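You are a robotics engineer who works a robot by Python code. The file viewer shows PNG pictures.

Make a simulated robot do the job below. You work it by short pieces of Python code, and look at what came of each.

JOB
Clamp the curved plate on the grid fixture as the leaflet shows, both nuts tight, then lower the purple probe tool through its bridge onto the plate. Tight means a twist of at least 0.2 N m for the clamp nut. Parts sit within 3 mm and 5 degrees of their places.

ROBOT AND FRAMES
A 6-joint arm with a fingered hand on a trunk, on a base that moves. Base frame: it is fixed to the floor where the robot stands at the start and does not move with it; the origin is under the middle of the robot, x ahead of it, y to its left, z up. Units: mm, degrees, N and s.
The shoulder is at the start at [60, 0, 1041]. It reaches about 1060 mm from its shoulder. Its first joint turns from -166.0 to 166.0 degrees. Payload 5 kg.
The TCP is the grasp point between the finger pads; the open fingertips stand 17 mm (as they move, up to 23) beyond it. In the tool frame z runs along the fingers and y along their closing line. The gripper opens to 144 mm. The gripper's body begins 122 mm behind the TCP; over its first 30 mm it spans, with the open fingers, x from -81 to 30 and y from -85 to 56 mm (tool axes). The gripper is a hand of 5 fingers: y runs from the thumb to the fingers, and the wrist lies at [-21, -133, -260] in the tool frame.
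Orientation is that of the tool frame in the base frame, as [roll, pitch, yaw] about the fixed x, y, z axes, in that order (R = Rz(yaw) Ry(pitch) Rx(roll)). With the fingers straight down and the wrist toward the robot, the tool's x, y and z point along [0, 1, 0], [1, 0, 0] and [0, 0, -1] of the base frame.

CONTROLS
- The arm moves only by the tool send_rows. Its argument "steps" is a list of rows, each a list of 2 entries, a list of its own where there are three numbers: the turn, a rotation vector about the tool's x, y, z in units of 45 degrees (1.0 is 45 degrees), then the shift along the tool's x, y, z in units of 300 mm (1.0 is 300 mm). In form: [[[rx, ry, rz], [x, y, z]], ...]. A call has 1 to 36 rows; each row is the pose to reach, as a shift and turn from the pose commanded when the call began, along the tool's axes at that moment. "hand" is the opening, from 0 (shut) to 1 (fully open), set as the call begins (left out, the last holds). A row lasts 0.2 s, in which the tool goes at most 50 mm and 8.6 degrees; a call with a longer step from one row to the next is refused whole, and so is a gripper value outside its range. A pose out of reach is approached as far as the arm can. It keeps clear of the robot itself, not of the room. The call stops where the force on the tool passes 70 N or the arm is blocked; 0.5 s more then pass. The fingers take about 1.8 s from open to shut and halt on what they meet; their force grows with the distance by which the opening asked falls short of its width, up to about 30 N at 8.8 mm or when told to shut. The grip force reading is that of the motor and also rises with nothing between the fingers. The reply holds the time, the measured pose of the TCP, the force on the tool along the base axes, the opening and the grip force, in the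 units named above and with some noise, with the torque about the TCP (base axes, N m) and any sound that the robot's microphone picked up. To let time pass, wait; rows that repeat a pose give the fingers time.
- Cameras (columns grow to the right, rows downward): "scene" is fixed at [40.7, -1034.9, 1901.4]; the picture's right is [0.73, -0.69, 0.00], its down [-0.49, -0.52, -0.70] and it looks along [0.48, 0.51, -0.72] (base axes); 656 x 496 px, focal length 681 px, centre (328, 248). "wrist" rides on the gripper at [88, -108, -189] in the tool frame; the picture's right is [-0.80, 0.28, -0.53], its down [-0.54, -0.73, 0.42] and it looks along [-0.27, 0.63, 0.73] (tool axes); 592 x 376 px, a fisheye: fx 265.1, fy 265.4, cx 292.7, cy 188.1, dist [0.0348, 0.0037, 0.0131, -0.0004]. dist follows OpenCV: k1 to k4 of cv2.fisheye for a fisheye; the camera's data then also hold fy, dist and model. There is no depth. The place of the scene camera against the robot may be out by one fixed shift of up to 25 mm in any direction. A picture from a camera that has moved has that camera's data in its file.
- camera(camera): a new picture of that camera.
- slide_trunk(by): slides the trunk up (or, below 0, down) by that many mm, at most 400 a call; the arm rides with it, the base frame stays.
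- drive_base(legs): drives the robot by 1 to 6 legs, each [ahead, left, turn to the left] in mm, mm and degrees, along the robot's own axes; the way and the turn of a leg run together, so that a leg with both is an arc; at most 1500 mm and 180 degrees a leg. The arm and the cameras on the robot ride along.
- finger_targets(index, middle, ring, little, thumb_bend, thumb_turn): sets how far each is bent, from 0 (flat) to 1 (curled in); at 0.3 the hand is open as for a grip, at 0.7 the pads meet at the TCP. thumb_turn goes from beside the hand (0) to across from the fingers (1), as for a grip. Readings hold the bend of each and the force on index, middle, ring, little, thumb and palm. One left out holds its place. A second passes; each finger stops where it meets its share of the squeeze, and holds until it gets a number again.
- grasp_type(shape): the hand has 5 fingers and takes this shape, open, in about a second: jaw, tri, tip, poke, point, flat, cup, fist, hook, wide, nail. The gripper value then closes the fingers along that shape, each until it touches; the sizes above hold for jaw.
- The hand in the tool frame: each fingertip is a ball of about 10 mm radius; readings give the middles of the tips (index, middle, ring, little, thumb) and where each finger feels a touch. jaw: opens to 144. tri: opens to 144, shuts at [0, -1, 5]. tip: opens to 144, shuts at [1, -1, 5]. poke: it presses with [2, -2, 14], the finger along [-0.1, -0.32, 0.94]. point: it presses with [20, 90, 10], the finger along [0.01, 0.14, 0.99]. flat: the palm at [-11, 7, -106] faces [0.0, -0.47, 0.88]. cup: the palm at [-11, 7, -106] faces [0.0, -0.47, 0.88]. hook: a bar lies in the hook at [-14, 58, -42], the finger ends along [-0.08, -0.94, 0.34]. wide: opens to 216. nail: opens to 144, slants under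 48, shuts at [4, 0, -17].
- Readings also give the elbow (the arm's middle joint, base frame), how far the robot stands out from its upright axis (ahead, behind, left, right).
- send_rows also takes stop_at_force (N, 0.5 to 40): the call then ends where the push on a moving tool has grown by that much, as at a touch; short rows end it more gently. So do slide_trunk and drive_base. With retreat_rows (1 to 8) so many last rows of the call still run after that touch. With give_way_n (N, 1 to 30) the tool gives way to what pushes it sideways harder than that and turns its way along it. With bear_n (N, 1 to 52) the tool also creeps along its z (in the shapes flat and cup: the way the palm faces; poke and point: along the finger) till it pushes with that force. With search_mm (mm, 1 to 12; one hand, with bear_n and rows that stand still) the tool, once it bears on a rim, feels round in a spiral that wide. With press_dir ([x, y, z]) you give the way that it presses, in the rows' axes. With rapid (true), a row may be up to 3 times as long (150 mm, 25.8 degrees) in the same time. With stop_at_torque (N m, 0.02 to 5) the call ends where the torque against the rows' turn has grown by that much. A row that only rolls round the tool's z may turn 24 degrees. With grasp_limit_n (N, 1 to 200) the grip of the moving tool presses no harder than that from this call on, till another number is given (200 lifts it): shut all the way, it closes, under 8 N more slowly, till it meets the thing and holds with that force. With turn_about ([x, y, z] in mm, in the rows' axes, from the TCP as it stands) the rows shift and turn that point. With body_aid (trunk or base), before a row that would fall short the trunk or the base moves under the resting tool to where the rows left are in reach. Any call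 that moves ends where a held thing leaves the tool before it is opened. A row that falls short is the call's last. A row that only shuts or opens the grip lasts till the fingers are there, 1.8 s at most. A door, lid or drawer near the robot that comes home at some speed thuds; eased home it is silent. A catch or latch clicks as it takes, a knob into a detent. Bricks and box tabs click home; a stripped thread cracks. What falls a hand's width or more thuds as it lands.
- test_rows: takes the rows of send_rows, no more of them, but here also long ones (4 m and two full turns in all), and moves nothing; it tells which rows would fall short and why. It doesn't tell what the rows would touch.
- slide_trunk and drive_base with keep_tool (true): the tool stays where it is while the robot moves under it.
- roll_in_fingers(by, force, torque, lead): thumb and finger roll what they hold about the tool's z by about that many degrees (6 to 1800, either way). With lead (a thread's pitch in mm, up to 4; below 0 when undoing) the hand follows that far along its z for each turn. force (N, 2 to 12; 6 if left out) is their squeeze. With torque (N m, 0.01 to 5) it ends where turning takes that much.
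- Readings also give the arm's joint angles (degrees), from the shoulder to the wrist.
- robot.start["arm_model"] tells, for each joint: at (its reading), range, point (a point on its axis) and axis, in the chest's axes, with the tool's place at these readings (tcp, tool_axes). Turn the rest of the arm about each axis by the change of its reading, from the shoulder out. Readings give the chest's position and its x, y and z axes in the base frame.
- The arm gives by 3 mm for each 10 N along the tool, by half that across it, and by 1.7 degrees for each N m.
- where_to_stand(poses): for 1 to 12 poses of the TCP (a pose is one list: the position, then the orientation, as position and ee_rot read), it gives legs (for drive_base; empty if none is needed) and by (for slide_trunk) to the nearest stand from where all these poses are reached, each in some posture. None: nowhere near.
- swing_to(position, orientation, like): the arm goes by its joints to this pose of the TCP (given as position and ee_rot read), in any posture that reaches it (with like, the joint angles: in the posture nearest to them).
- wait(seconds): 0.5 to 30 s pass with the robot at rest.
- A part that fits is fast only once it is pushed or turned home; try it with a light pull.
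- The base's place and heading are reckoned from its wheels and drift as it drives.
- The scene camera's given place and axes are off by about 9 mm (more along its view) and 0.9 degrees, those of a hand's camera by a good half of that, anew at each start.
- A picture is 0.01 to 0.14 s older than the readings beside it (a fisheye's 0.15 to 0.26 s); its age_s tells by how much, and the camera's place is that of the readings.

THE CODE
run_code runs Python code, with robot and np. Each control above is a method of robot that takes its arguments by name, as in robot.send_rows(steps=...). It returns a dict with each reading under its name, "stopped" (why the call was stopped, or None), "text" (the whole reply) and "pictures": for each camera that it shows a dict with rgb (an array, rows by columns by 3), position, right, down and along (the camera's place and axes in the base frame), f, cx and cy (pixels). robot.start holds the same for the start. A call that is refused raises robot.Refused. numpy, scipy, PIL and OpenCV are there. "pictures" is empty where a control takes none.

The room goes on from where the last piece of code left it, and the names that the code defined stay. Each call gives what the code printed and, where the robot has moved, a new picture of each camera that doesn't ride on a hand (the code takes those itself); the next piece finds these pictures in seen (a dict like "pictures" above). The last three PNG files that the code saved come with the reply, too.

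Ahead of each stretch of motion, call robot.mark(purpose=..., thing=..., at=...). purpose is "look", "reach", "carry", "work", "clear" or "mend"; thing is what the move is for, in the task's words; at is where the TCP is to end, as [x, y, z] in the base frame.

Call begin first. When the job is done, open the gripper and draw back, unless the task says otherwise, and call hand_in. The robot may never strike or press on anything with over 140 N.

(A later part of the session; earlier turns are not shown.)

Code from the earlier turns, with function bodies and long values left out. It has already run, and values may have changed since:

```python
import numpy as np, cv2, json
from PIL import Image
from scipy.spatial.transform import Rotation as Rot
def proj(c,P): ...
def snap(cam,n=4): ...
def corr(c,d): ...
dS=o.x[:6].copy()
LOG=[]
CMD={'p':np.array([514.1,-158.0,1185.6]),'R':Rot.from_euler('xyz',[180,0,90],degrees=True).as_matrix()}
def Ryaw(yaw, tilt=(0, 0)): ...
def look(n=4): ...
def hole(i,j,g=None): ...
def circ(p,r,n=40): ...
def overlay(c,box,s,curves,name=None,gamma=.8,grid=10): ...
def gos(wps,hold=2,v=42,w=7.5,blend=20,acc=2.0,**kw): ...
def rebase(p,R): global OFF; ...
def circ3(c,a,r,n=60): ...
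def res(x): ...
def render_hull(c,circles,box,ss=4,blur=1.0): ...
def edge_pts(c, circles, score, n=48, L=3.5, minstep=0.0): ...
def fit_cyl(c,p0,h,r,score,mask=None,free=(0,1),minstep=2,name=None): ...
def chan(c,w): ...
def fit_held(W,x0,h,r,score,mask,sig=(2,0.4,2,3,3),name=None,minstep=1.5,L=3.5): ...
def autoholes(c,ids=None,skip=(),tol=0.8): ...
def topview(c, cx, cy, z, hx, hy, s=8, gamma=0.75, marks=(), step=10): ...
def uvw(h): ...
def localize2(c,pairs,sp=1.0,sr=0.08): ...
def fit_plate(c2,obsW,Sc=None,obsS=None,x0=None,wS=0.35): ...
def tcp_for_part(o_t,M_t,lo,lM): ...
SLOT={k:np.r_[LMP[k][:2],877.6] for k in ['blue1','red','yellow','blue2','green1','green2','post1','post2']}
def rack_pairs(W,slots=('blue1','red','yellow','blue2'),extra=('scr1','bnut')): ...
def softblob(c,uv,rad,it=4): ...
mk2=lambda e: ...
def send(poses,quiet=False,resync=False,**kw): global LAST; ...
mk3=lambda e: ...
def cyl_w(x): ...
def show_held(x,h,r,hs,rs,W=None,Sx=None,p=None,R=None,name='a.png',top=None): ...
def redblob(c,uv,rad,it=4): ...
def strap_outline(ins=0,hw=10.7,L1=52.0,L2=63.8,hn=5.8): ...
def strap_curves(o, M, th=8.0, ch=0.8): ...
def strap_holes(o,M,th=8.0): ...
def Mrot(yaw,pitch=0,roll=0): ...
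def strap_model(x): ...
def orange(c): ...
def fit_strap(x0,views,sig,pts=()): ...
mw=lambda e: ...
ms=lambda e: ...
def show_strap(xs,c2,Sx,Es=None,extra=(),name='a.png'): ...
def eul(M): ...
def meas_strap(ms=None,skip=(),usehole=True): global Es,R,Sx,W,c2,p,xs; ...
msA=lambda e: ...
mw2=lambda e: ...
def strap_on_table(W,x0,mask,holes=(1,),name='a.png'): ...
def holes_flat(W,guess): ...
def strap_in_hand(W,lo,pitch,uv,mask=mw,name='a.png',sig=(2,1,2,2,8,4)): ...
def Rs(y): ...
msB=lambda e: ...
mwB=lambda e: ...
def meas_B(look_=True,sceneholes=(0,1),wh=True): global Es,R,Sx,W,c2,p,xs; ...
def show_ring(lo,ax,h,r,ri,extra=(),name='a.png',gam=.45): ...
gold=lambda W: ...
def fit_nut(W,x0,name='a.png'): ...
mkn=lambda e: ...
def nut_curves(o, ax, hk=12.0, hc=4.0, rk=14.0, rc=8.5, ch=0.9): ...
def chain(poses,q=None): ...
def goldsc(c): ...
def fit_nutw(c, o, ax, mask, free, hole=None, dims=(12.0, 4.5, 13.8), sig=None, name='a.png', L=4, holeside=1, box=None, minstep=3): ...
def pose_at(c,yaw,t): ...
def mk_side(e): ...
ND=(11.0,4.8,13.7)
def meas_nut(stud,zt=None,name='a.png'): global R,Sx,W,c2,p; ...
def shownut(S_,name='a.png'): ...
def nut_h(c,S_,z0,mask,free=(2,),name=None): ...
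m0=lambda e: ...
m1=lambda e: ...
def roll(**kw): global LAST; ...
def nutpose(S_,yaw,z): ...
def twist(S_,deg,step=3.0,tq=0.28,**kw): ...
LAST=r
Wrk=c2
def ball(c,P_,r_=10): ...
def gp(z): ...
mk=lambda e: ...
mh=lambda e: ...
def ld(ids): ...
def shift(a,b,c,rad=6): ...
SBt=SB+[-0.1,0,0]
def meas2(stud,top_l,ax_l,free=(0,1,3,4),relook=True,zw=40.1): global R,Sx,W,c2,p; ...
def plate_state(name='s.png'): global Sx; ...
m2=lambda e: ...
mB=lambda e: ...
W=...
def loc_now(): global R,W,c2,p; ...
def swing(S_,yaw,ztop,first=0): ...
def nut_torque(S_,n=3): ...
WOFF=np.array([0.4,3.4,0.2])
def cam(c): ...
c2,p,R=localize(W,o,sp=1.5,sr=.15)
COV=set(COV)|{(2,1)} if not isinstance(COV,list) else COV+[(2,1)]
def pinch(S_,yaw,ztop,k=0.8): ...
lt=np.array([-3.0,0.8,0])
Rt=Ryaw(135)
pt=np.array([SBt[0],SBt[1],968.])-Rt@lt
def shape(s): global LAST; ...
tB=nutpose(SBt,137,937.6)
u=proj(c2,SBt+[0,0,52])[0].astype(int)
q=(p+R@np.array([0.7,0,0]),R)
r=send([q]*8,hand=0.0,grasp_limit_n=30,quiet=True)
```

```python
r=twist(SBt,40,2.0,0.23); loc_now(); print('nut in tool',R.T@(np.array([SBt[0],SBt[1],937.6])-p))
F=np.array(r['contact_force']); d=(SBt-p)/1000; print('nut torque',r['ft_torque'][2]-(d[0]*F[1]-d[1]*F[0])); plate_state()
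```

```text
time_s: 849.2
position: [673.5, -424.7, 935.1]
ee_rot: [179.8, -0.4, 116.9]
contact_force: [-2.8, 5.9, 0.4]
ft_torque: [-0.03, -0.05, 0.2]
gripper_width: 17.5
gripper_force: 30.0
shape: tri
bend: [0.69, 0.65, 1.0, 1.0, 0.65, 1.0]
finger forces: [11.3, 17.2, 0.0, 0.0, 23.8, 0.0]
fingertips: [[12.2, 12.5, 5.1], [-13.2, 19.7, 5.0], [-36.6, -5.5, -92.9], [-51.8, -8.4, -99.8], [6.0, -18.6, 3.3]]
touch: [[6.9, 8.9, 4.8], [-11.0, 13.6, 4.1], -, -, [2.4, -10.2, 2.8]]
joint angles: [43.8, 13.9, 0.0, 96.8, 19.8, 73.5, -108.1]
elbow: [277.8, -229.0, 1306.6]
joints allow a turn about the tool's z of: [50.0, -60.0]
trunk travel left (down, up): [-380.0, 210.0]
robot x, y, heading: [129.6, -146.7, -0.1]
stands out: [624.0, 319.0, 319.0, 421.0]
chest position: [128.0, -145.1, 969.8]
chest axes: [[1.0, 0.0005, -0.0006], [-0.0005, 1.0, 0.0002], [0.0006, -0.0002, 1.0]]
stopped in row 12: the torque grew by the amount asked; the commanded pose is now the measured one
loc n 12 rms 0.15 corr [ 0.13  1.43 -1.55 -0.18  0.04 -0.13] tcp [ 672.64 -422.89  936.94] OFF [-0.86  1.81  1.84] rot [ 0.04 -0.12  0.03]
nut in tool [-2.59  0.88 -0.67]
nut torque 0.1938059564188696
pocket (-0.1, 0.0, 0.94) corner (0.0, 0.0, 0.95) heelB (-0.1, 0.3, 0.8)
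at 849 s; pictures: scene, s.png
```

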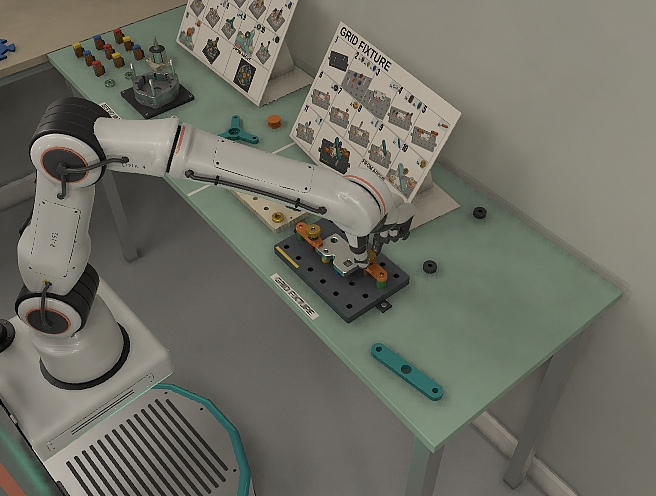

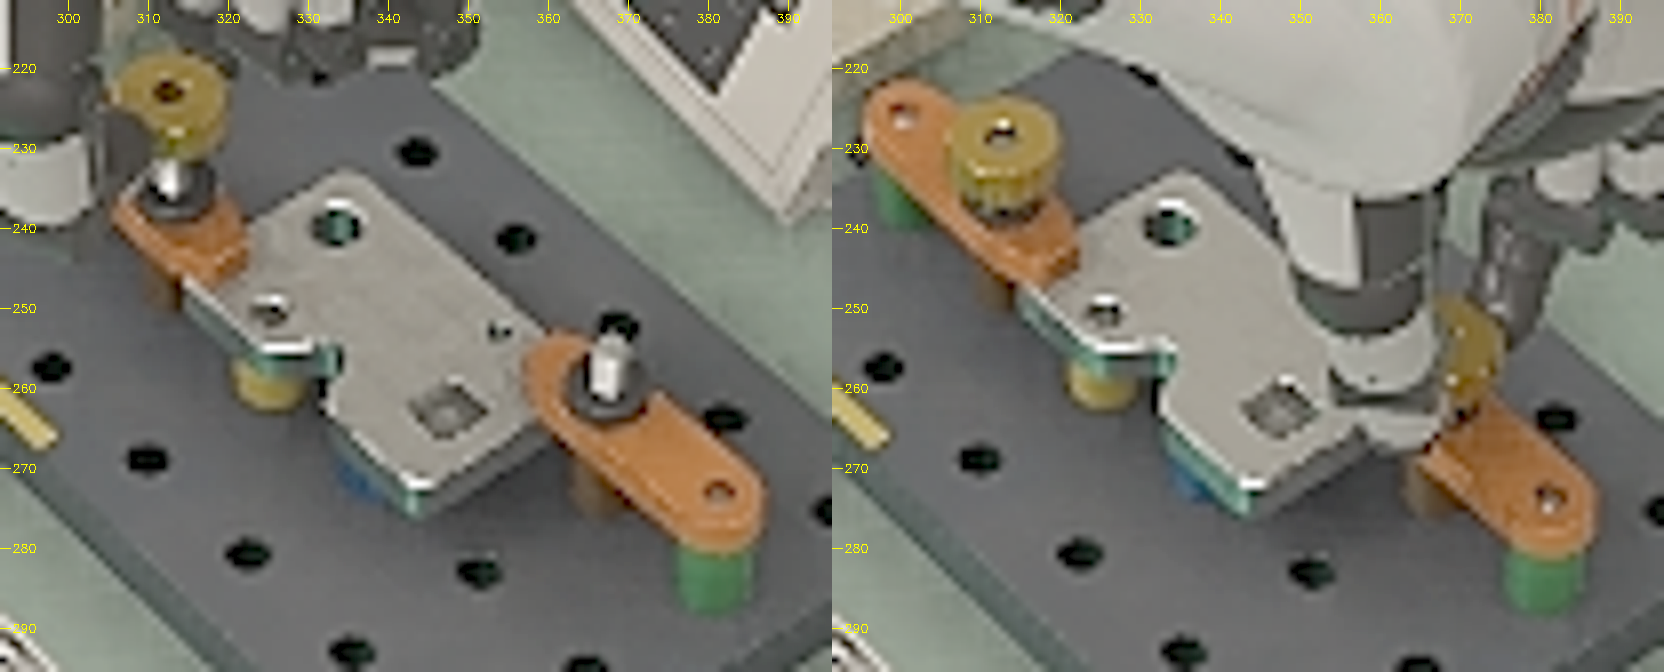

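```python
p0,R0=CMD['p'].copy(),CMD['R'].copy(); c=p0+(SBt-p)*[1,1,0]; ps=[]
for i in range(1,6):
    Q=Rot.from_euler('z',-2*i,degrees=True).as_matrix(); ps.append((c+Q@(p0-c)+R0@np.array([-0.6*i,0,0]),Q@R0))
r=send(ps+[ps[-1]],stop_at_torque=0.2,quiet=True); print(r['text'][:640])
loc_now(); print('nut in tool',R.T@(np.array([SBt[0],SBt[1],937.6])-p))
F=np.array(r['contact_force']); d=(SBt-p)/1000; print('nut torque',r['ft_torque'][2]-(d[0]*F[1]-d[1]*F[0]))
```

```text
time_s: 850.9
position: [674.0, -424.1, 938.2]
ee_rot: [179.5, -0.7, 107.0]
contact_force: [-6.4, 13.3, 0.5]
ft_torque: [0.02, -0.01, 0.23]
gripper_width: 15.9
gripper_force: 29.9
shape: tri
bend: [0.7, 0.64, 1.0, 1.0, 0.65, 1.0]
finger forces: [16.2, 21.5, 0.0, 0.0, 27.3, 0.0]
fingertips: [[12.4, 11.7, 5.9], [-11.2, 20.6, 6.3], [-36.6, -5.5, -92.9], [-51.8, -8.4, -99.8], [2.0, -18.7, 3.9]]
touch: [[6.7, 8.6, 4.9], [-9.9, 13.6, 5.4], -, -, [0.2, -11.2, 4.1]]
joint angles: [43.3, 10.5, 0.0, 101.1, 22.6, 65.1, -97.5]
elbow: [262.5, -215.4, 1312.7]
joints allow a turn about the tool's z of: [40.0, -70.0]
trunk travel left (down, up): [
loc n 12 rms 0.11 corr [ 0.95  1.09 -0.07 -0.09 -0.22 -0.53] tcp [ 672.98 -421.22  936.96] OFF [-2.24  5.84  1.88] rot [ 0.03  0.15 -0.64]
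nut in tool [-3.91  0.46 -0.68]
nut torque 0.23145541607707693
at 851 s; pictures: scene
```

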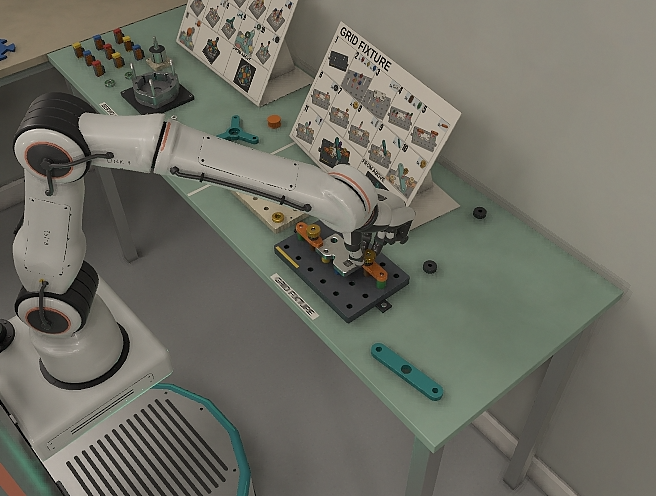

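```python
robot.mark(purpose='mend',thing='second clamp nut',at=[679.,-424.,916.])
r=send([(CMD['p'].copy(),CMD['R'])]*3,hand=0.3,quiet=True); print(r['finger forces'],r['contact_force'])
loc_now(); print('nut in tool',R.T@(np.array([SBt[0],SBt[1],937.7])-p)); rebase(p,R)
ln=np.array([4.0,-2.0,0]); tp=nutpose(SBt,158,966); print(chain([tp,nutpose(SBt,158,916),nutpose(SBt,122,916)]))
r=gos([(p+[0,0,26],Ryaw(115)),(tp[0]+[0,4,0],tp[1])],hold=0,v=30,blend=15)
shape('nail')
r=gos([nutpose(SBt,158,950)],hold=4,v=8,hand=0.28); print(r['fingertips'])
loc_now(); print('nut in tool',R.T@(np.array([SBt[0],SBt[1],937.7])-p))
def nut_shift(S0_,S1_):
    for nm,c in (('nutA',(313,230)),('nutB',(368,255))):
        f=lambda s:cv2.resize(s['rgb'][c[1]-11:c[1]+12,c[0]-12:c[0]+13].astype(np.float32),None,fx=40,fy=40,interpolation=cv2.INTER_CUBIC)
        m=cv2.matchTemplate(f(S1_),f(S0_)[120:-120,120:-120],cv2.TM_CCOEFF_NORMED); _,mx,_,l=cv2.minMaxLoc(m); print(nm,(l[0]-120)/40,(l[1]-120)/40,round(mx,2))
plate_state()
```

```text
[0.1, 0.0, 0.0, 0.0, 0.0, 0.1] [0.5, -0.6, -0.5]
loc n 12 rms 0.10 corr [-0.85 -0.06 -1.67 -0.07 -0.01  0.02] tcp [ 672.88 -419.59  937.35] OFF [-2.34  7.47  2.27] rot [-0.27  0.41 -0.34]
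nut in tool [-5.49  0.1  -0.42]
[(array([  42.,   29.,   71.,   -3.,  114., -150.]), np.float64(0.0)), (array([  42.,   31.,   76.,    0.,  107., -149.]), np.float64(0.0)), (array([  44.,   17.,   95.,   19.,   75., -114.]), np.float64(0.0))]
{'stopped': None, 'time_s': 856.0, 'position': [680.9, -430.4, 966.5], 'ee_rot': [-179.7, 0.3, 157.3], 'contact_force': [0.9, 0.0, 0.0], 'ft_torque': [0.03, -0.03, 0.04], 'gripper_width': 45.1, 'gripper_force': 0.1, 'finger forces': [0.0, 0.1, 0.1, 0.0, 0.0, 0.0], 'joint angles': [41.8, 29.4, 0.0, 70.4, -3.1, 113.9, -149.0]}
[680.8, -430.3, 966.1] [[0.7, 75.8, 5.9], [-13.2, -5.6, -61.5], [-34.3, -10.1, -78.9], [-52.4, -12.1, -88.9], [0.0, -80.7, 3.5]] 135.1
{'stopped': None, 'time_s': 859.0, 'position': [681.6, -433.7, 949.9], 'ee_rot': [-179.7, 0.0, 157.3], 'contact_force': [0.2, 0.3, -0.7], 'ft_torque': [-0.04, 0.01, 0.01], 'gripper_width': 39.0, 'gripper_force': 0.0, 'finger forces': [0.0, 0.1, 0.1, 0.0, 0.0, 0.0], 'joint angles': [42.1, 30.1, 0.0, 71.6, -2.2, 111.9, -149.0]}
[[3.4, 30.2, -15.7], [-12.9, -4.7, -65.7], [-35.1, -9.8, -78.2], [-52.4, -12.1, -88.9], [1.9, -31.7, -17.7]]
loc n 13 rms 0.16 corr [-1.5   0.02 -0.05  0.02 -0.    0.18] tcp [ 680.72 -429.65  949.29] OFF [ 1.66 -5.19 -0.71] rot [0.28 0.08 0.74]
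nut in tool [ 7.49  2.15 11.59]
pocket (-0.1, 0.0, 0.92) corner (0.0, 0.0, 0.95) heelB (-0.1, 0.4, 0.82)
at 859 s; pictures: scene, s.png
```

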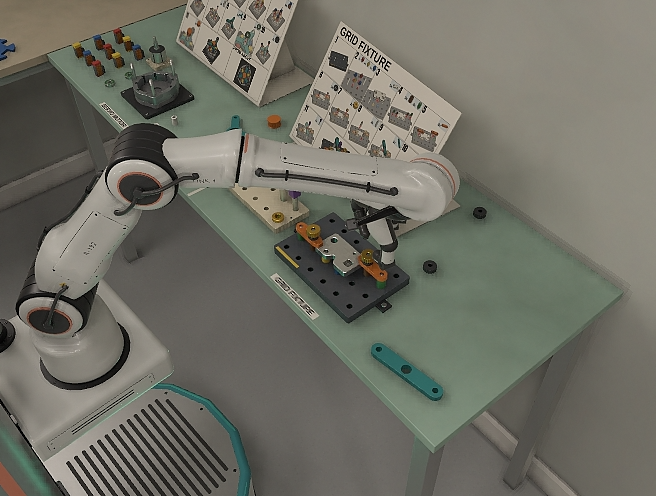

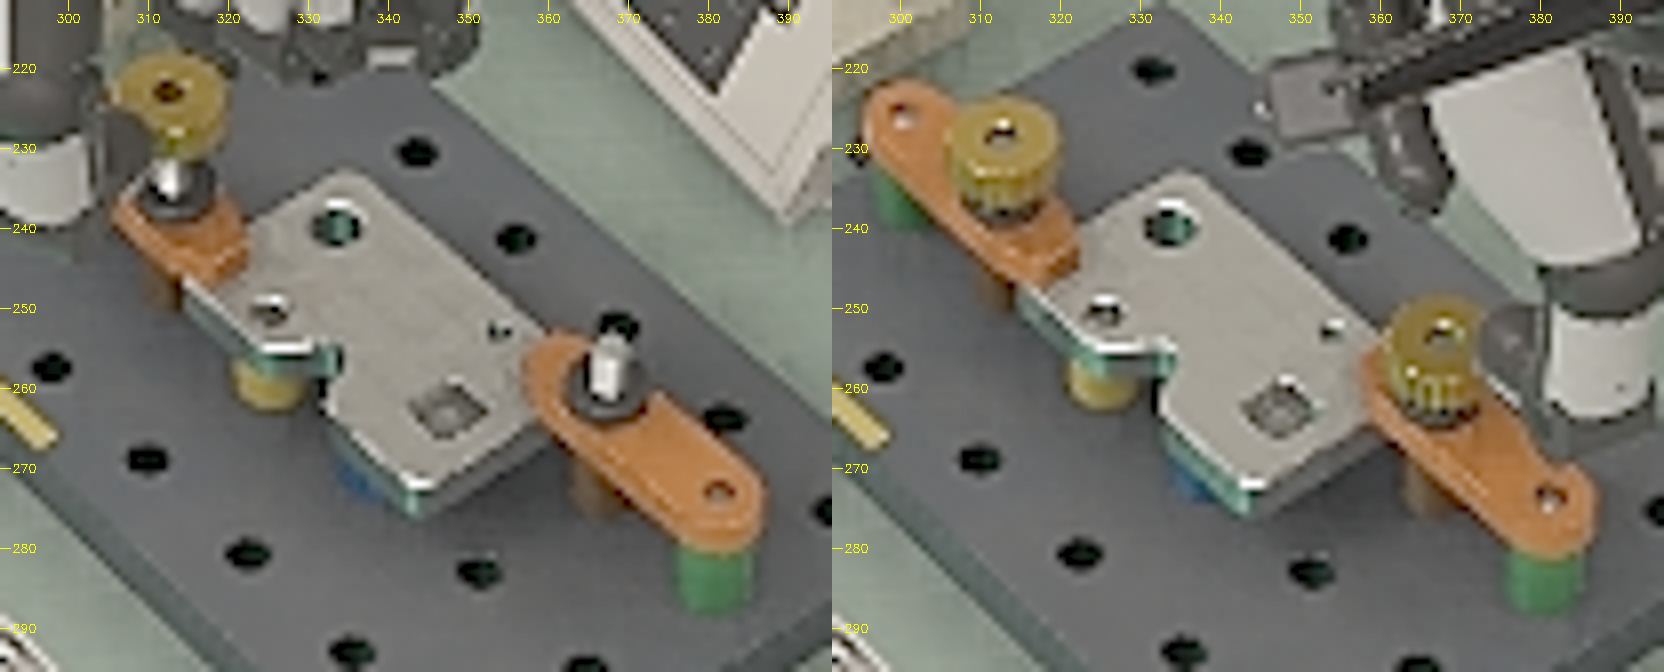

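```python
rebase(p,R); tB=nutpose(SBt,158,916.0)
r=gos([(tB[0]+[0,8,29],tB[1]),(tB[0]+[0,1,16],tB[1])],hold=2,v=9,blend=3)
loc_now(); print('nut in tool',R.T@(np.array([SBt[0],SBt[1],937.7])-p),'to go',tB[0]-p)
```

```text
{'stopped': None, 'time_s': 860.7, 'position': [681.0, -428.2, 933.0], 'ee_rot': [-179.7, -0.1, 157.9], 'contact_force': [0.1, 0.7, 0.7], 'ft_torque': [-0.02, 0.01, -0.01], 'gripper_width': 38.8, 'gripper_force': 0.0, 'finger forces': [0.0, 0.1, 0.0, 0.0, 0.0, 0.0], 'joint angles': [41.7, 30.1, 0.0, 74.1, -0.9, 109.1, -149.0]}
loc n 12 rms 0.09 corr [-1.85 -0.59 -1.23 -0.14  0.04  0.08] tcp [ 680.18 -423.73  932.05] OFF [ 1.12 -0.27  0.05] rot [0.33 0.06 0.27]
nut in tool [ 4.76 -3.15 -5.63] to go [ -1.12  -0.73 -16.05]
at 861 s; pictures: scene
```

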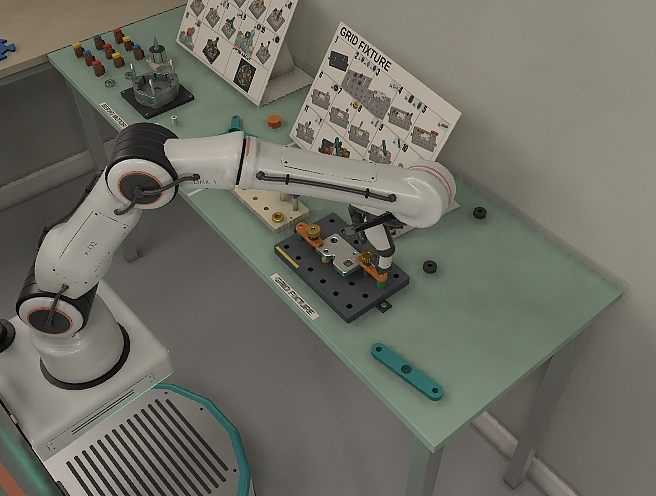

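```python
rebase(p,R)
r=gos([(tB[0]+[0.2,0,8],tB[1]),(tB[0]+[0.2,0,0],tB[1])],hold=2,v=10,blend=5,hand=0.24)
loc_now(); print('nut in tool',R.T@(np.array([SBt[0],SBt[1],937.7])-p),'to go',tB[0]-p)
xb,ib=nut_h(c2,SBt,937.6,m1); Image.fromarray(ib).save('a.png')
```

```text
{'stopped': None, 'time_s': 862.1, 'position': [678.6, -427.9, 915.6], 'ee_rot': [180.0, 0.1, 158.3], 'contact_force': [-0.6, 0.0, -0.4], 'ft_torque': [0.0, 0.04, 0.01], 'gripper_width': 34.3, 'gripper_force': 0.1, 'finger forces': [0.1, 0.0, 0.0, 0.0, 0.1, 0.0], 'joint angles': [42.0, 30.7, 0.0, 75.6, 0.2, 107.5, -150.1]}
loc n 11 rms 0.06 corr [ 0.22 -0.48 -1.53  0.02  0.04  0.07] tcp [ 678.84 -424.48  915.99] OFF [-0.41 -0.02 -0.01] rot [-0.14  0.01 -0.3 ]
nut in tool [  3.82  -1.83 -21.71] to go [0.21 0.02 0.01]
nut [ 674.6  -424.81  937.9     0.      0.     11.      4.8    13.7 ] axis [ 0.  0. -1.] n 36 rms 0.23
at 862 s; pictures: scene, a.png
```

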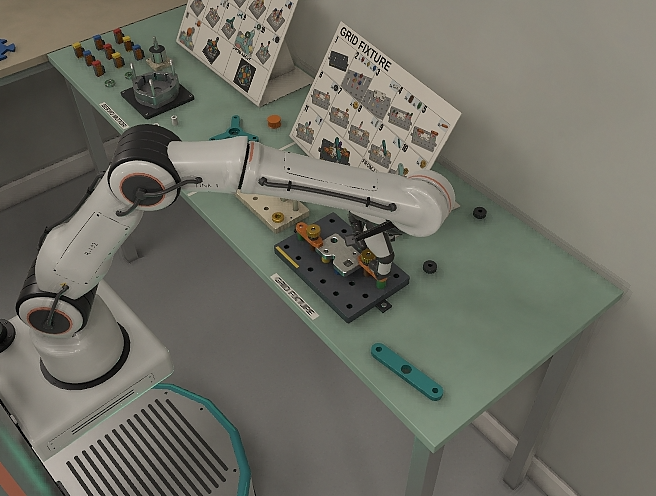

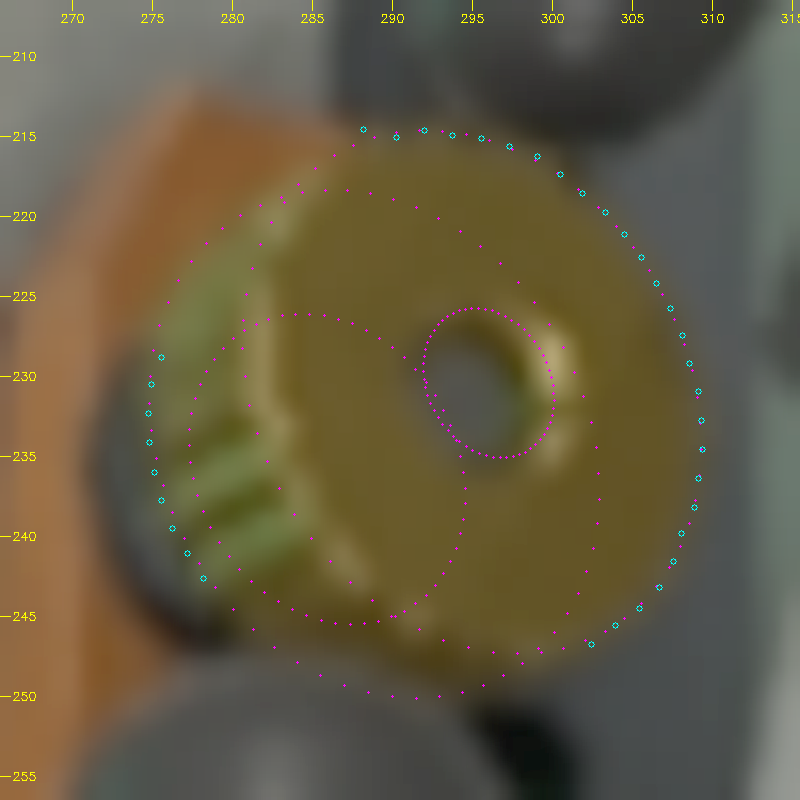

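```python
rebase(p,R); robot.mark(purpose='work',thing='second clamp nut',at=[float(v) for v in nutpose(SBt,128,916)[0]])
r=send([(p,R)]*3,hand=0.0,grasp_limit_n=28,quiet=True); print(r['finger forces'],r['ft_torque'],r['contact_force'],r['position'])
def steps(S_,goal=0.31,segs=(12,9,9,9)):
    for dg in segs:
        p0,R0=CMD['p'].copy(),CMD['R'].copy(); c=np.array([S_[0],S_[1],p0[2]]); ps=[]
        for i in range(1,dg//3+1):
            Q=Rot.from_euler('z',-3*i,degrees=True).as_matrix(); ps.append((c+Q@(p0-c),Q@R0))
        r=send(ps,quiet=True); F=np.array(r['contact_force']); d=(c-CMD['p'])/1000; T=r['ft_torque'][2]-(d[0]*F[1]-d[1]*F[0])
        print('yaw',r['ee_rot'][2],'T %.3f'%T,'F tool',CMD['R'].T@F,'pos-cmd',CMD['R'].T@(np.array(r['position'])+WOFF-CMD['p']),'tips',r['fingertips'][0],r['fingertips'][4],r['finger forces'][0],r['finger forces'][4])
        if T>=goal or np.linalg.norm(F)>12: break
    return r
r=steps(SBt)
```

```text
[23.3, 0.0, 0.0, 0.1, 23.2, 0.0] [0.04, 0.01, -0.09] [2.3, -0.9, 0.3] [680.1, -428.7, 916.3]
yaw 146.4 T 0.128 F tool [3.91 0.27 0.8 ] pos-cmd [0.94 0.66 0.09] tips [6.3, 19.0, -15.8] [1.9, -23.1, -17.1] 25.5 24.3
yaw 137.9 T 0.238 F tool [ 4.39 -0.11 -0.6 ] pos-cmd [1.66 0.95 0.09] tips [6.6, 17.5, -16.4] [1.9, -23.1, -17.1] 27.2 25.9
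yaw 128.6 T 0.146 F tool [3.97 2.24 0.41] pos-cmd [1.74 0.94 0.09] tips [6.6, 17.5, -16.4] [6.0, -21.2, -17.4] 25.3 22.2
yaw 119.5 T 0.091 F tool [11.37 -0.04  0.  ] pos-cmd [4.2  0.74 0.29] tips [6.1, 17.7, -17.0] [8.3, -20.7, -19.2] 23.6 22.2
at 868 s; pictures: scene
```

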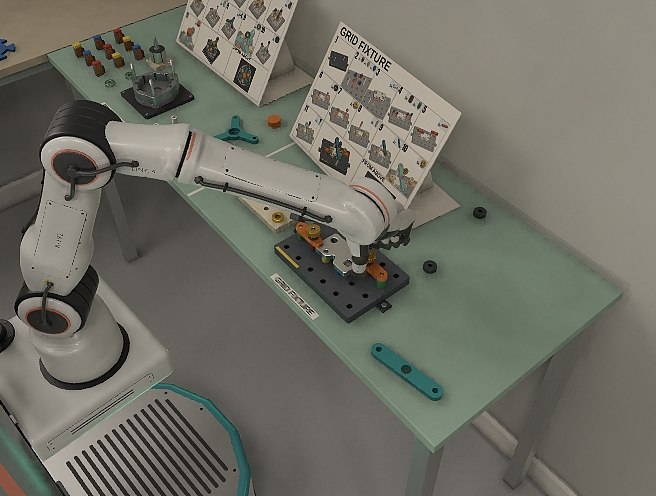

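```python
print([ (h,hole(*h)) for h in ((3,2),(0,3),(1,2),(2,2),(1,3),(2,3))])
```

```text
[((3, 2), array([ 720.15, -347.78,  880.4 ])), ((0, 3), array([ 597.67, -379.36,  880.4 ])), ((1, 2), array([ 640.34, -342.23,  880.4 ])), ((2, 2), array([ 680.25, -345.01,  880.4 ])), ((1, 3), array([ 637.57, -382.14,  880.4 ])), ((2, 3), array([ 677.47, -384.91,  880.4 ]))]
at 868 s; pictures: none, as the robot has not moved
```

```python
robot.mark(purpose='clear',thing='second clamp nut',at=[680.,-380.,990.])
r=send([(CMD['p'].copy(),CMD['R'])]*3,hand=0.29,quiet=True); print(r['finger forces'],r['contact_force'])
loc_now(); print('nut in tool',R.T@(np.array([SBt[0],SBt[1],937.7])-p)); rebase(p,R)
r=gos([(p+[0,0,34],Ryaw(116)),(np.array([684,-380,990.]),Ryaw(104))],hold=0,v=34,blend=20)
robot.mark(purpose='reach',thing='first steel post',at=[699.,-142.,922.])
shape('tip'); loc_now(); Wfx=c2; Sfx=corr(snap('scene',8),dS)
Image.fromarray(W['rgb']).resize((1184,752),Image.LANCZOS).save('w.png')
g=np.array([hole(i,j) for i in range(4) for j in range(6)])
Image.fromarray(topview(c2,659,-364,906.5,85,130,s=6,marks=[g,circ(hole(3,2),8.5),circ(hole(0,3),8.5)])).save('a.png')
```

```text
[0.0, 0.0, 0.1, 0.1, 0.0, 0.0] [0.7, 0.9, 0.3]
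loc n 12 rms 0.15 corr [-0.06  0.62 -1.8  -0.13  0.01 -0.01] tcp [ 676.36 -422.43  915.69] OFF [-1.75  4.8  -0.3 ] rot [ 0.25 -0.63 -0.11]
nut in tool [ -1.46  -2.74 -21.99]
{'stopped': None, 'time_s': 872.8, 'position': [684.0, -387.4, 990.2], 'ee_rot': [180.0, -0.4, 103.8], 'contact_force': [-0.8, -0.3, -0.5], 'ft_torque': [-0.05, -0.04, 0.01], 'gripper_width': 42.1, 'gripper_force': 0.2, 'finger forces': [0.0, 0.0, 0.1, 0.2, 0.0, 0.0], 'joint angles': [38.5, 4.9, 0.0, 100.3, 17.6, 65.4, -85.2]}
[684.1, -387.8, 990.0] [[0.3, 75.0, 5.8], [-12.2, -5.0, -66.6], [-36.2, -10.2, -78.9], [-52.7, -11.8, -88.1], [1.2, -80.4, 2.3]] 134.2
loc n 13 rms 0.15 corr [-1.89  1.48 -1.92 -0.04  0.16 -0.11] tcp [ 684.4  -385.31  989.6 ] OFF [ 0.4  -5.31 -0.4 ] rot [-0.12  0.18  0.25]
at 876 s; pictures: scene, w.png, a.png
```

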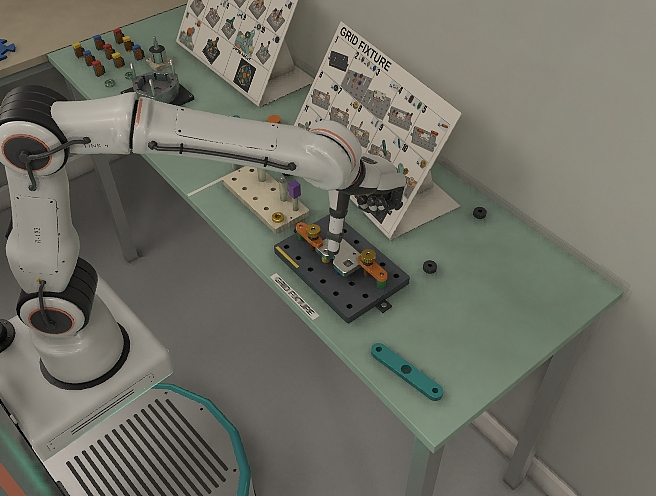

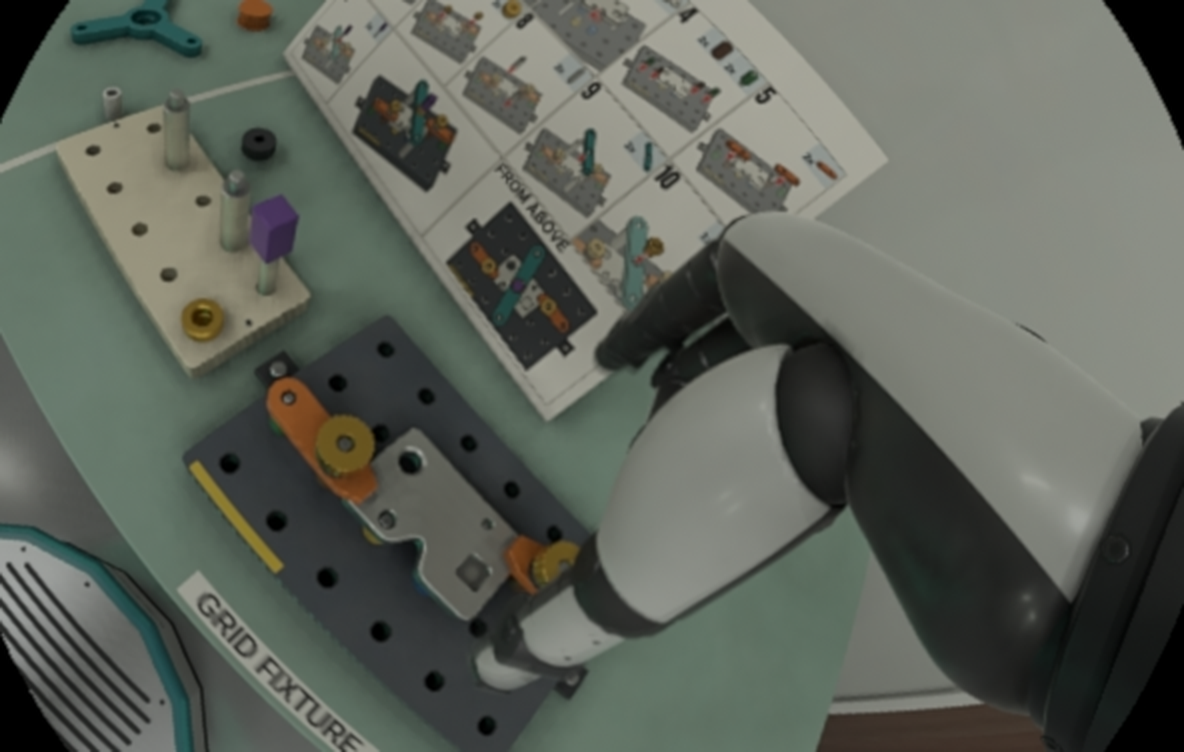

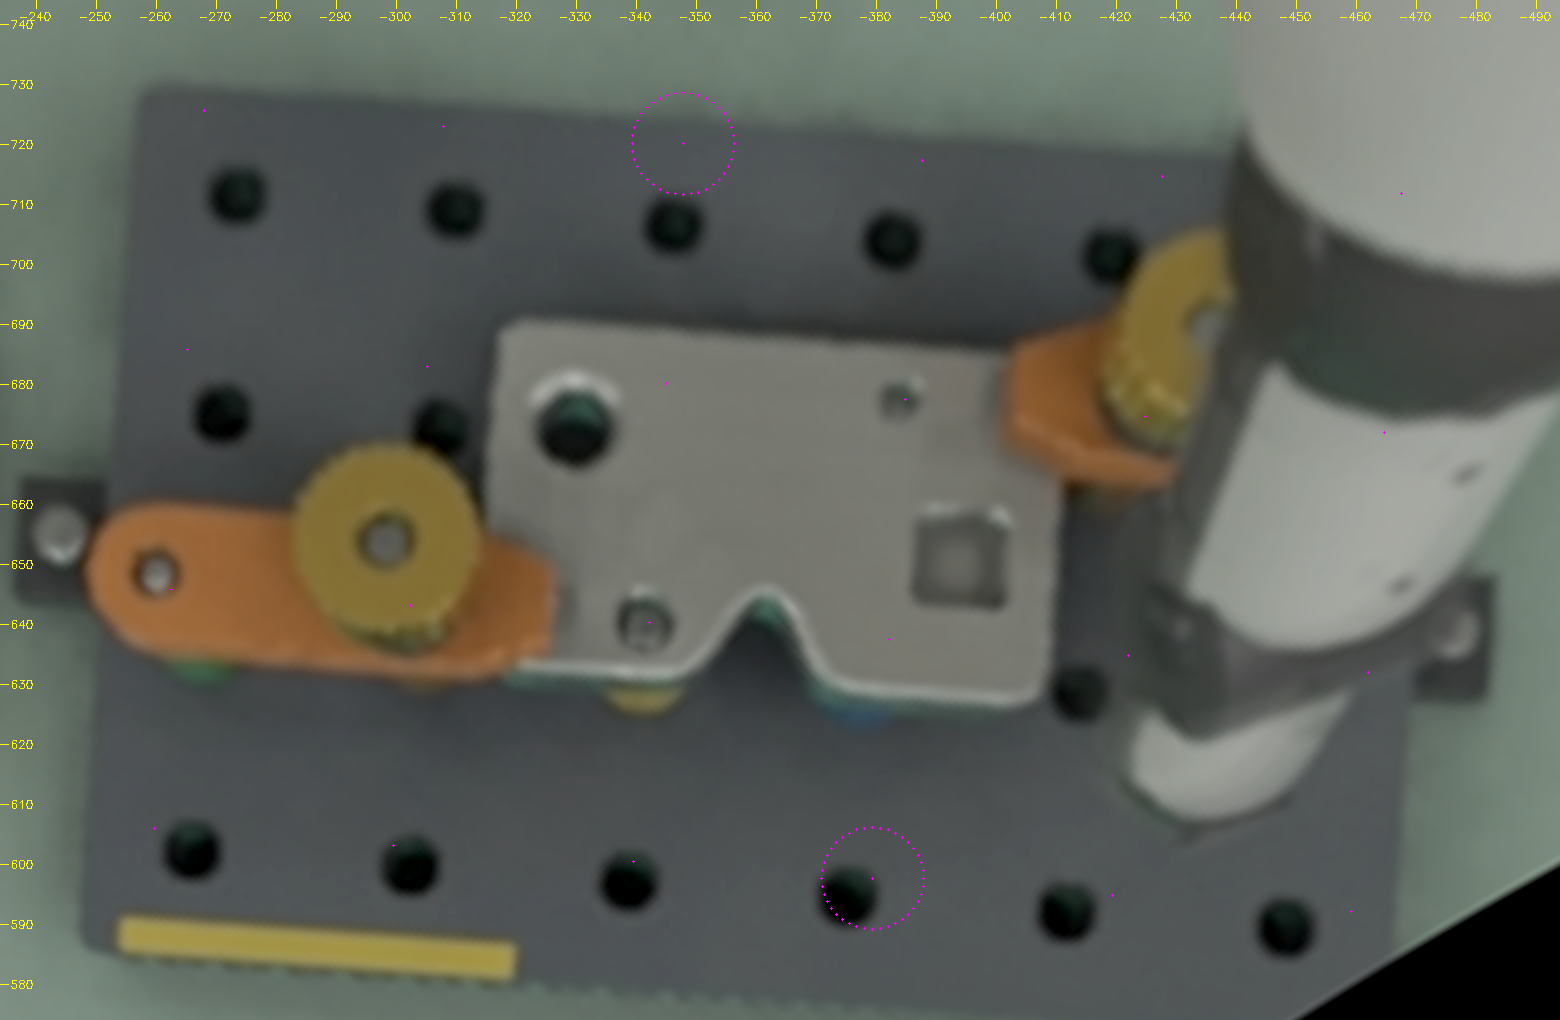

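```python
rebase(p,R); lp=np.array([0.3,-0.8,0])
def tippose(P_,yaw,z): Rr=Ryaw(yaw); return (np.array([P_[0],P_[1],z])-Rr@lp,Rr)
P2=SLOT['post2']; P1=SLOT['post1']
r=gos([(np.array([697,-200,990.]),Ryaw(100)),tippose(P2,100,966)],hold=3,v=30,blend=15,hand=0.21)
def loc_rack(slots=('blue1','red','yellow','blue2','green1','green2'),use_holes=True):
    global W,c2,p,R
    W=look(8); rp=rack_pairs(W,slots=slots)
    o=autoholes(W,skip=COV) if use_holes else {}
    c2,p,R=localize2(W,rp+[(hole(*h),o[h]) for h in o],sp=2,sr=.15); print(len(rp),len(o))
loc_rack()
def post_curves(b,a=np.array([0,0,1.]),h=52): # b: underside centre of the body
    return [circ3(b,a,8.5),circ3(b+h*a,a,8.5),circ3(b+(h+9.5)*a,a,4),circ3(b-12*a,a,4)]
ims=[]
Sx=corr(snap('scene',8),dS)
for c in (c2,Wrk,Wfx,Sfx):
    u=proj(c,P2+[0,0,30])[0].astype(int); k=30 if c is not Sfx else 20
    ims.append(cv2.resize(overlay(c,(u[0]-k,u[1]-k,u[0]+k,u[1]+k),480//(2*k),post_curves(P2-[0,0,.3])[:3],None,.6,10),(480,480)))
Image.fromarray(np.hstack(ims)).save('a.png'); Image.fromarray(W['rgb']).resize((1184,752),Image.LANCZOS).save('w.png')
```

```text
{'stopped': None, 'time_s': 881.9, 'position': [700.2, -146.6, 967.1], 'ee_rot': [179.8, -0.2, 100.0], 'contact_force': [0.1, 0.3, -0.4], 'ft_torque': [0.0, -0.01, -0.01], 'gripper_width': 31.0, 'gripper_force': 0.1, 'finger forces': [0.0, 0.0, 0.1, 0.0, 0.0, 0.0], 'joint angles': [6.7, -8.5, 0.0, 117.7, 6.4, 42.1, -38.5]}
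loc2 rms 0.23 [ 0.71  0.53 -0.6  -0.03 -0.04  0.04] tcp [ 700.87 -142.6   968.05] OFF [1.58 0.04 2.05]
8 6
at 882 s; pictures: scene, a.png, w.png
```

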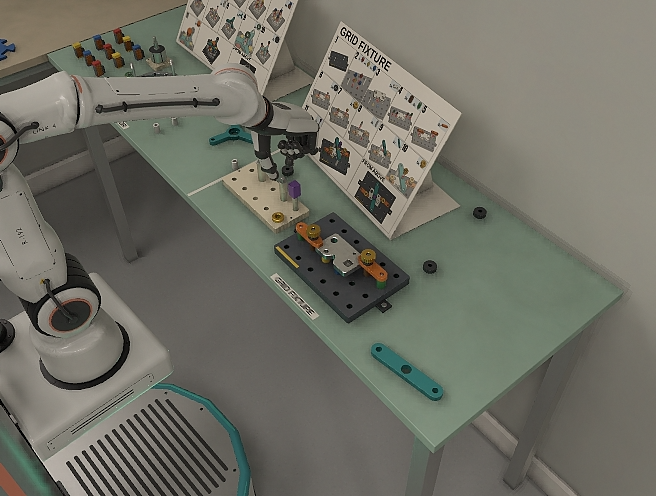

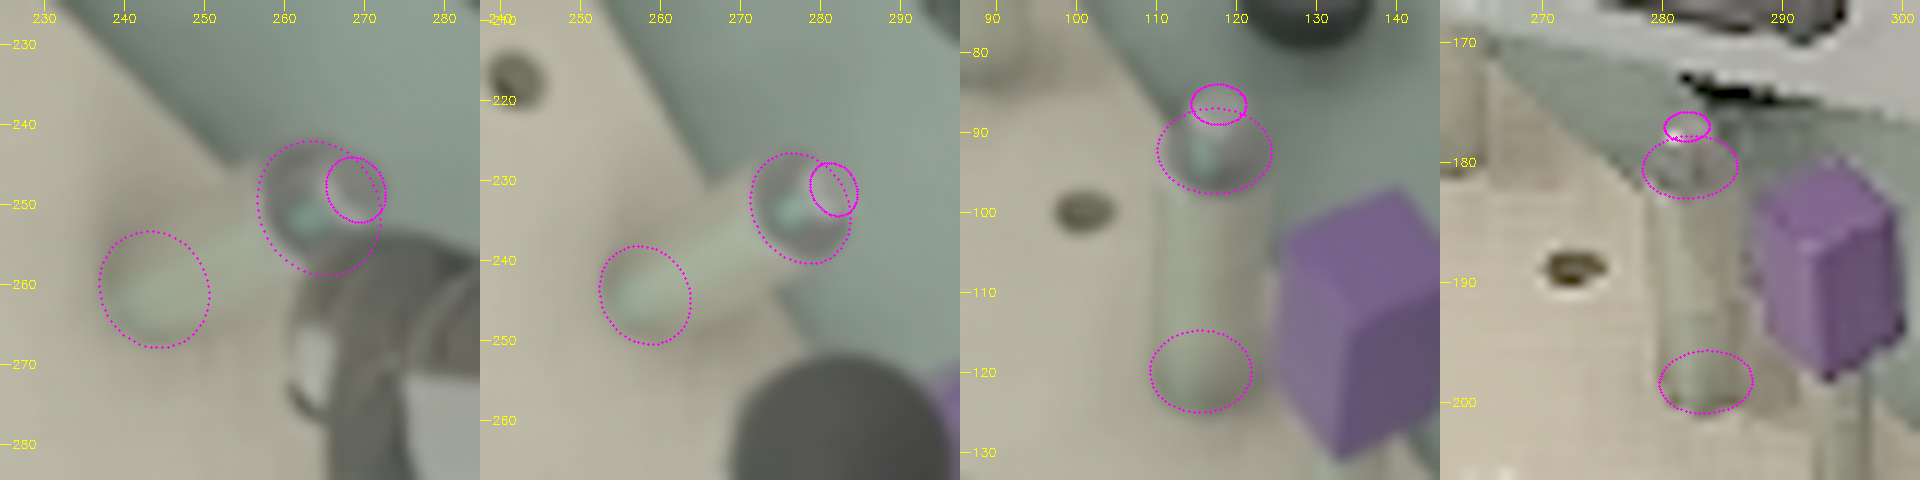

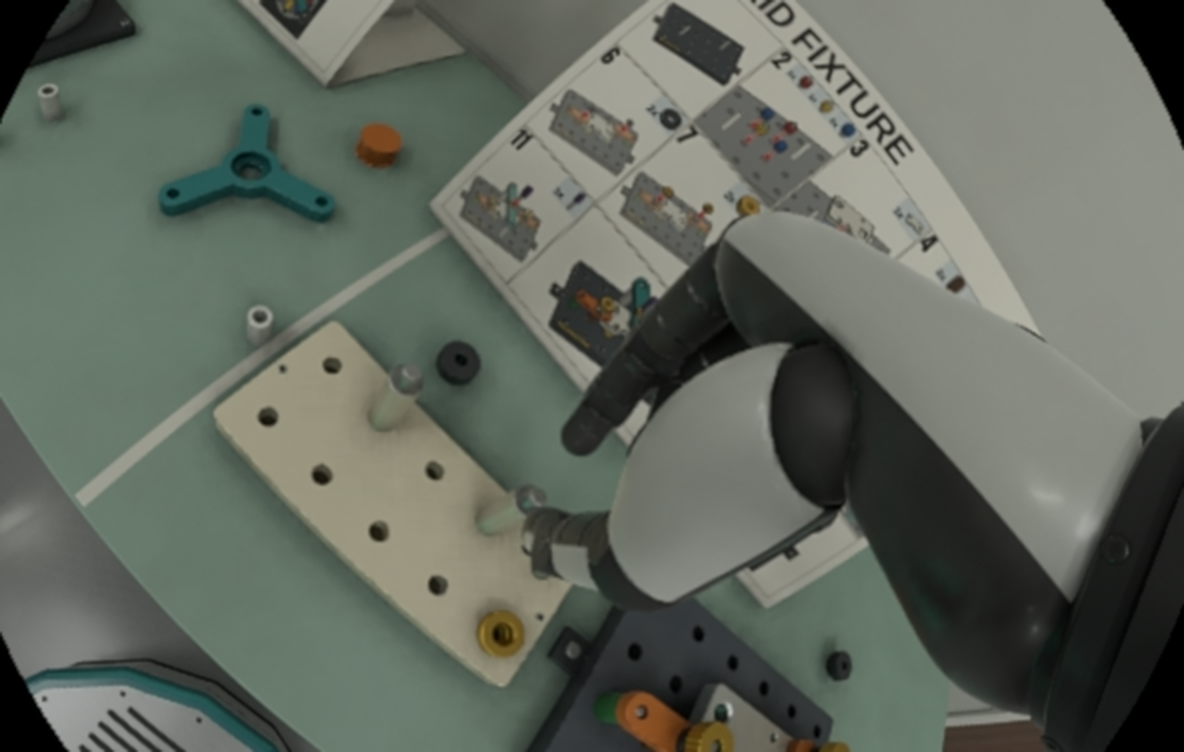

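```python
rebase(p,R); tg=tippose(P2,100,924)
r=gos([(tg[0]+[0,0,26],tg[1]),tg],hold=2,v=14,blend=8); print(r['fingertips'][0],r['fingertips'][4])
loc_rack(); print('post axis in tool',R.T@(np.array([P2[0],P2[1],p[2]-5])-p))
Sx=corr(snap('scene',8),dS)
def showpost(b,a=np.array([0,0,1.]),extra=(),name='a.png'):
    cs=post_curves(b,a)+list(extra); u=proj(c2,b+25*a)[0].astype(int)
    A=overlay(c2,(u[0]-36,u[1]-30,u[0]+36,u[1]+30),13,cs,None,.6,5); u=proj(Sx,b+22*a)[0].astype(int)
    B=overlay(Sx,(u[0]-18,u[1]-19,u[0]+18,u[1]+20),20,cs,None,.6,5); Image.fromarray(np.hstack([A,B])).save(name)
showpost(P2-[0,0,.3])
```

```text
{'stopped': None, 'time_s': 883.6, 'position': [698.6, -146.1, 924.3], 'ee_rot': [179.8, -0.2, 100.1], 'contact_force': [0.4, 0.3, 0.2], 'ft_torque': [0.01, 0.01, -0.01], 'gripper_width': 31.0, 'gripper_force': 0.1, 'finger forces': [0.0, 0.0, 0.1, 0.0, 0.0, 0.0], 'joint angles': [6.8, -6.6, 0.0, 122.1, 11.5, 35.1, -40.4]}
[0.1, 24.7, 4.9] [0.3, -26.9, 4.6]
loc2 rms 0.26 [ 0.48 -0.47  1.1  -0.05 -0.05  0.08] tcp [ 699.1  -142.97  924.2 ] OFF [-0.19 -0.32  0.2 ]
8 6
post axis in tool [ 0.58 -0.56  5.  ]
at 884 s; pictures: scene, a.png
```

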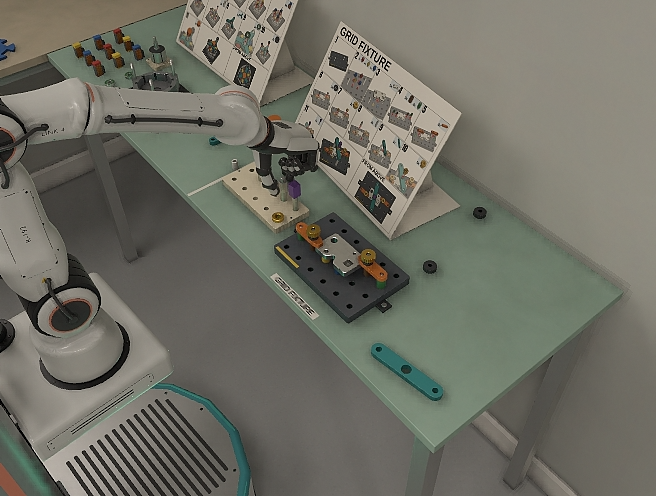

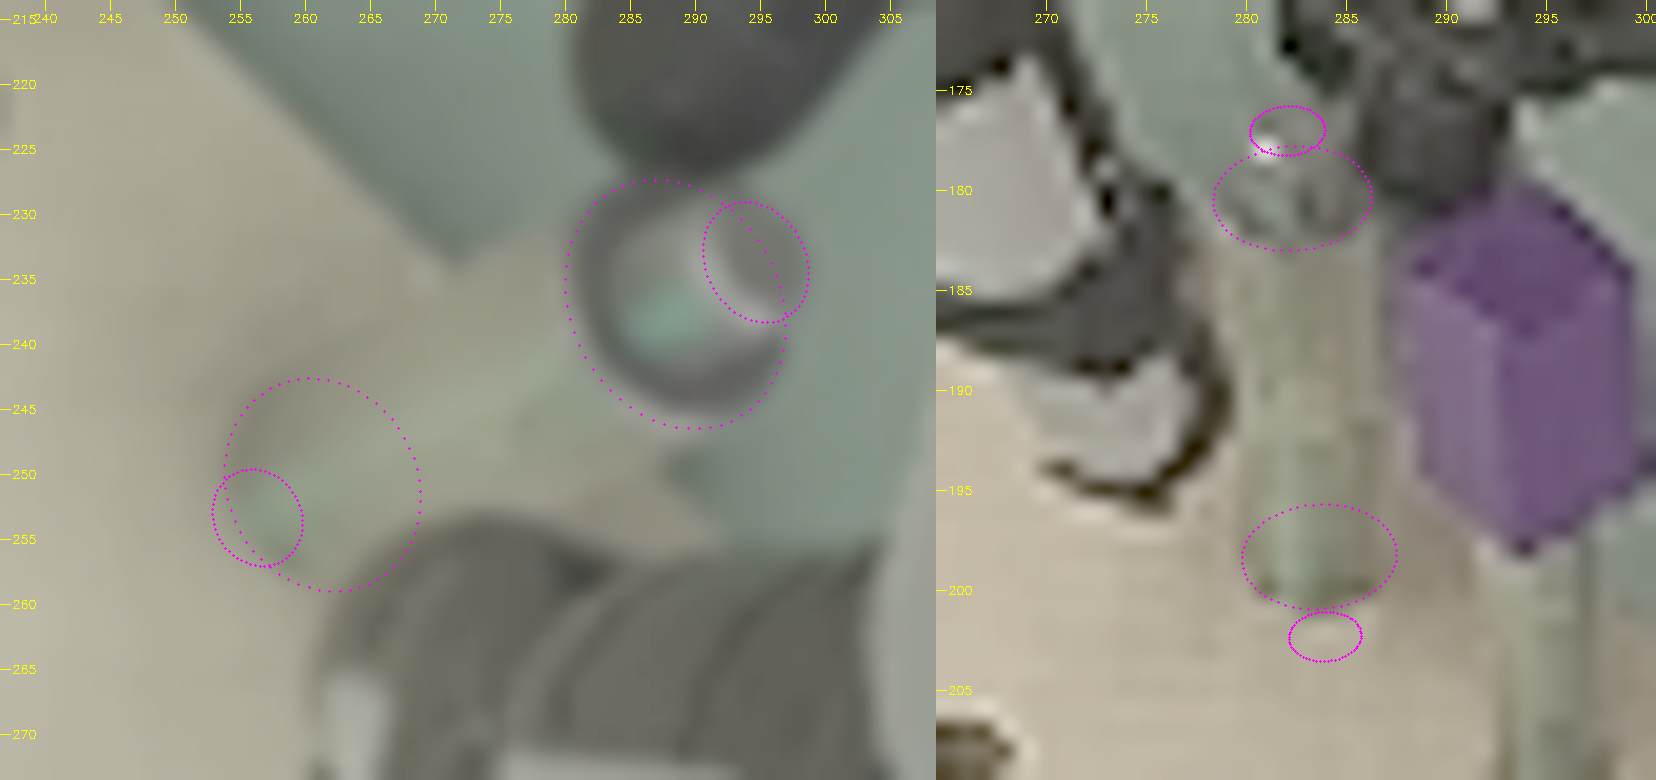

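```python
rebase(p,R)
r=send([(p,R)]*3,hand=0.0,grasp_limit_n=12,quiet=True); print(r['text'][:560])
loc_rack(); lbase=R.T@(P2-[0,0,.3]-p); lax=R.T@np.array([0,0,1.]); print('base in tool',lbase,lax)
Sx=corr(snap('scene',8),dS); showpost(P2-[0,0,.3]); Wp0=W
```

```text
time_s: 885.5
position: [698.6, -146.1, 924.2]
ee_rot: [179.8, -0.2, 100.0]
contact_force: [0.4, -0.4, -0.1]
mean force: [-0.04, -0.11, 0.18]
ft_torque: [-0.01, 0.03, 0.01]
gripper_width: 14.6
gripper_force: 12.5
shape: tip
bend: [0.66, 0.99, 1.0, 1.0, 0.66, 1.0]
finger forces: [10.0, 0.1, 0.1, 0.1, 9.9, 0.0]
fingertips: [[0.8, 16.7, 4.7], [-11.9, -4.4, -78.8], [-34.7, -8.9, -90.0], [-50.2, -8.7, -95.9], [0.2, -16.4, 4.1]]
touch: [[0.1, 9.3, 4.9], -, -, -, [-0.9, -7.8, 4.2]]
joint angles: [6.8, -6.6, 0.0, 122.2, 11.5, 35.0, -40.4]
elbow: [185.2, -147.6, 
loc2 rms 0.25 [ 0.46 -0.5   1.06 -0.05 -0.06  0.09] tcp [ 699.04 -142.95  924.09] OFF [-0.06  0.01 -0.11]
8 7
base in tool [ 0.46 -0.54 46.79] [ 0.  0. -1.]
at 886 s; pictures: scene, a.png
```

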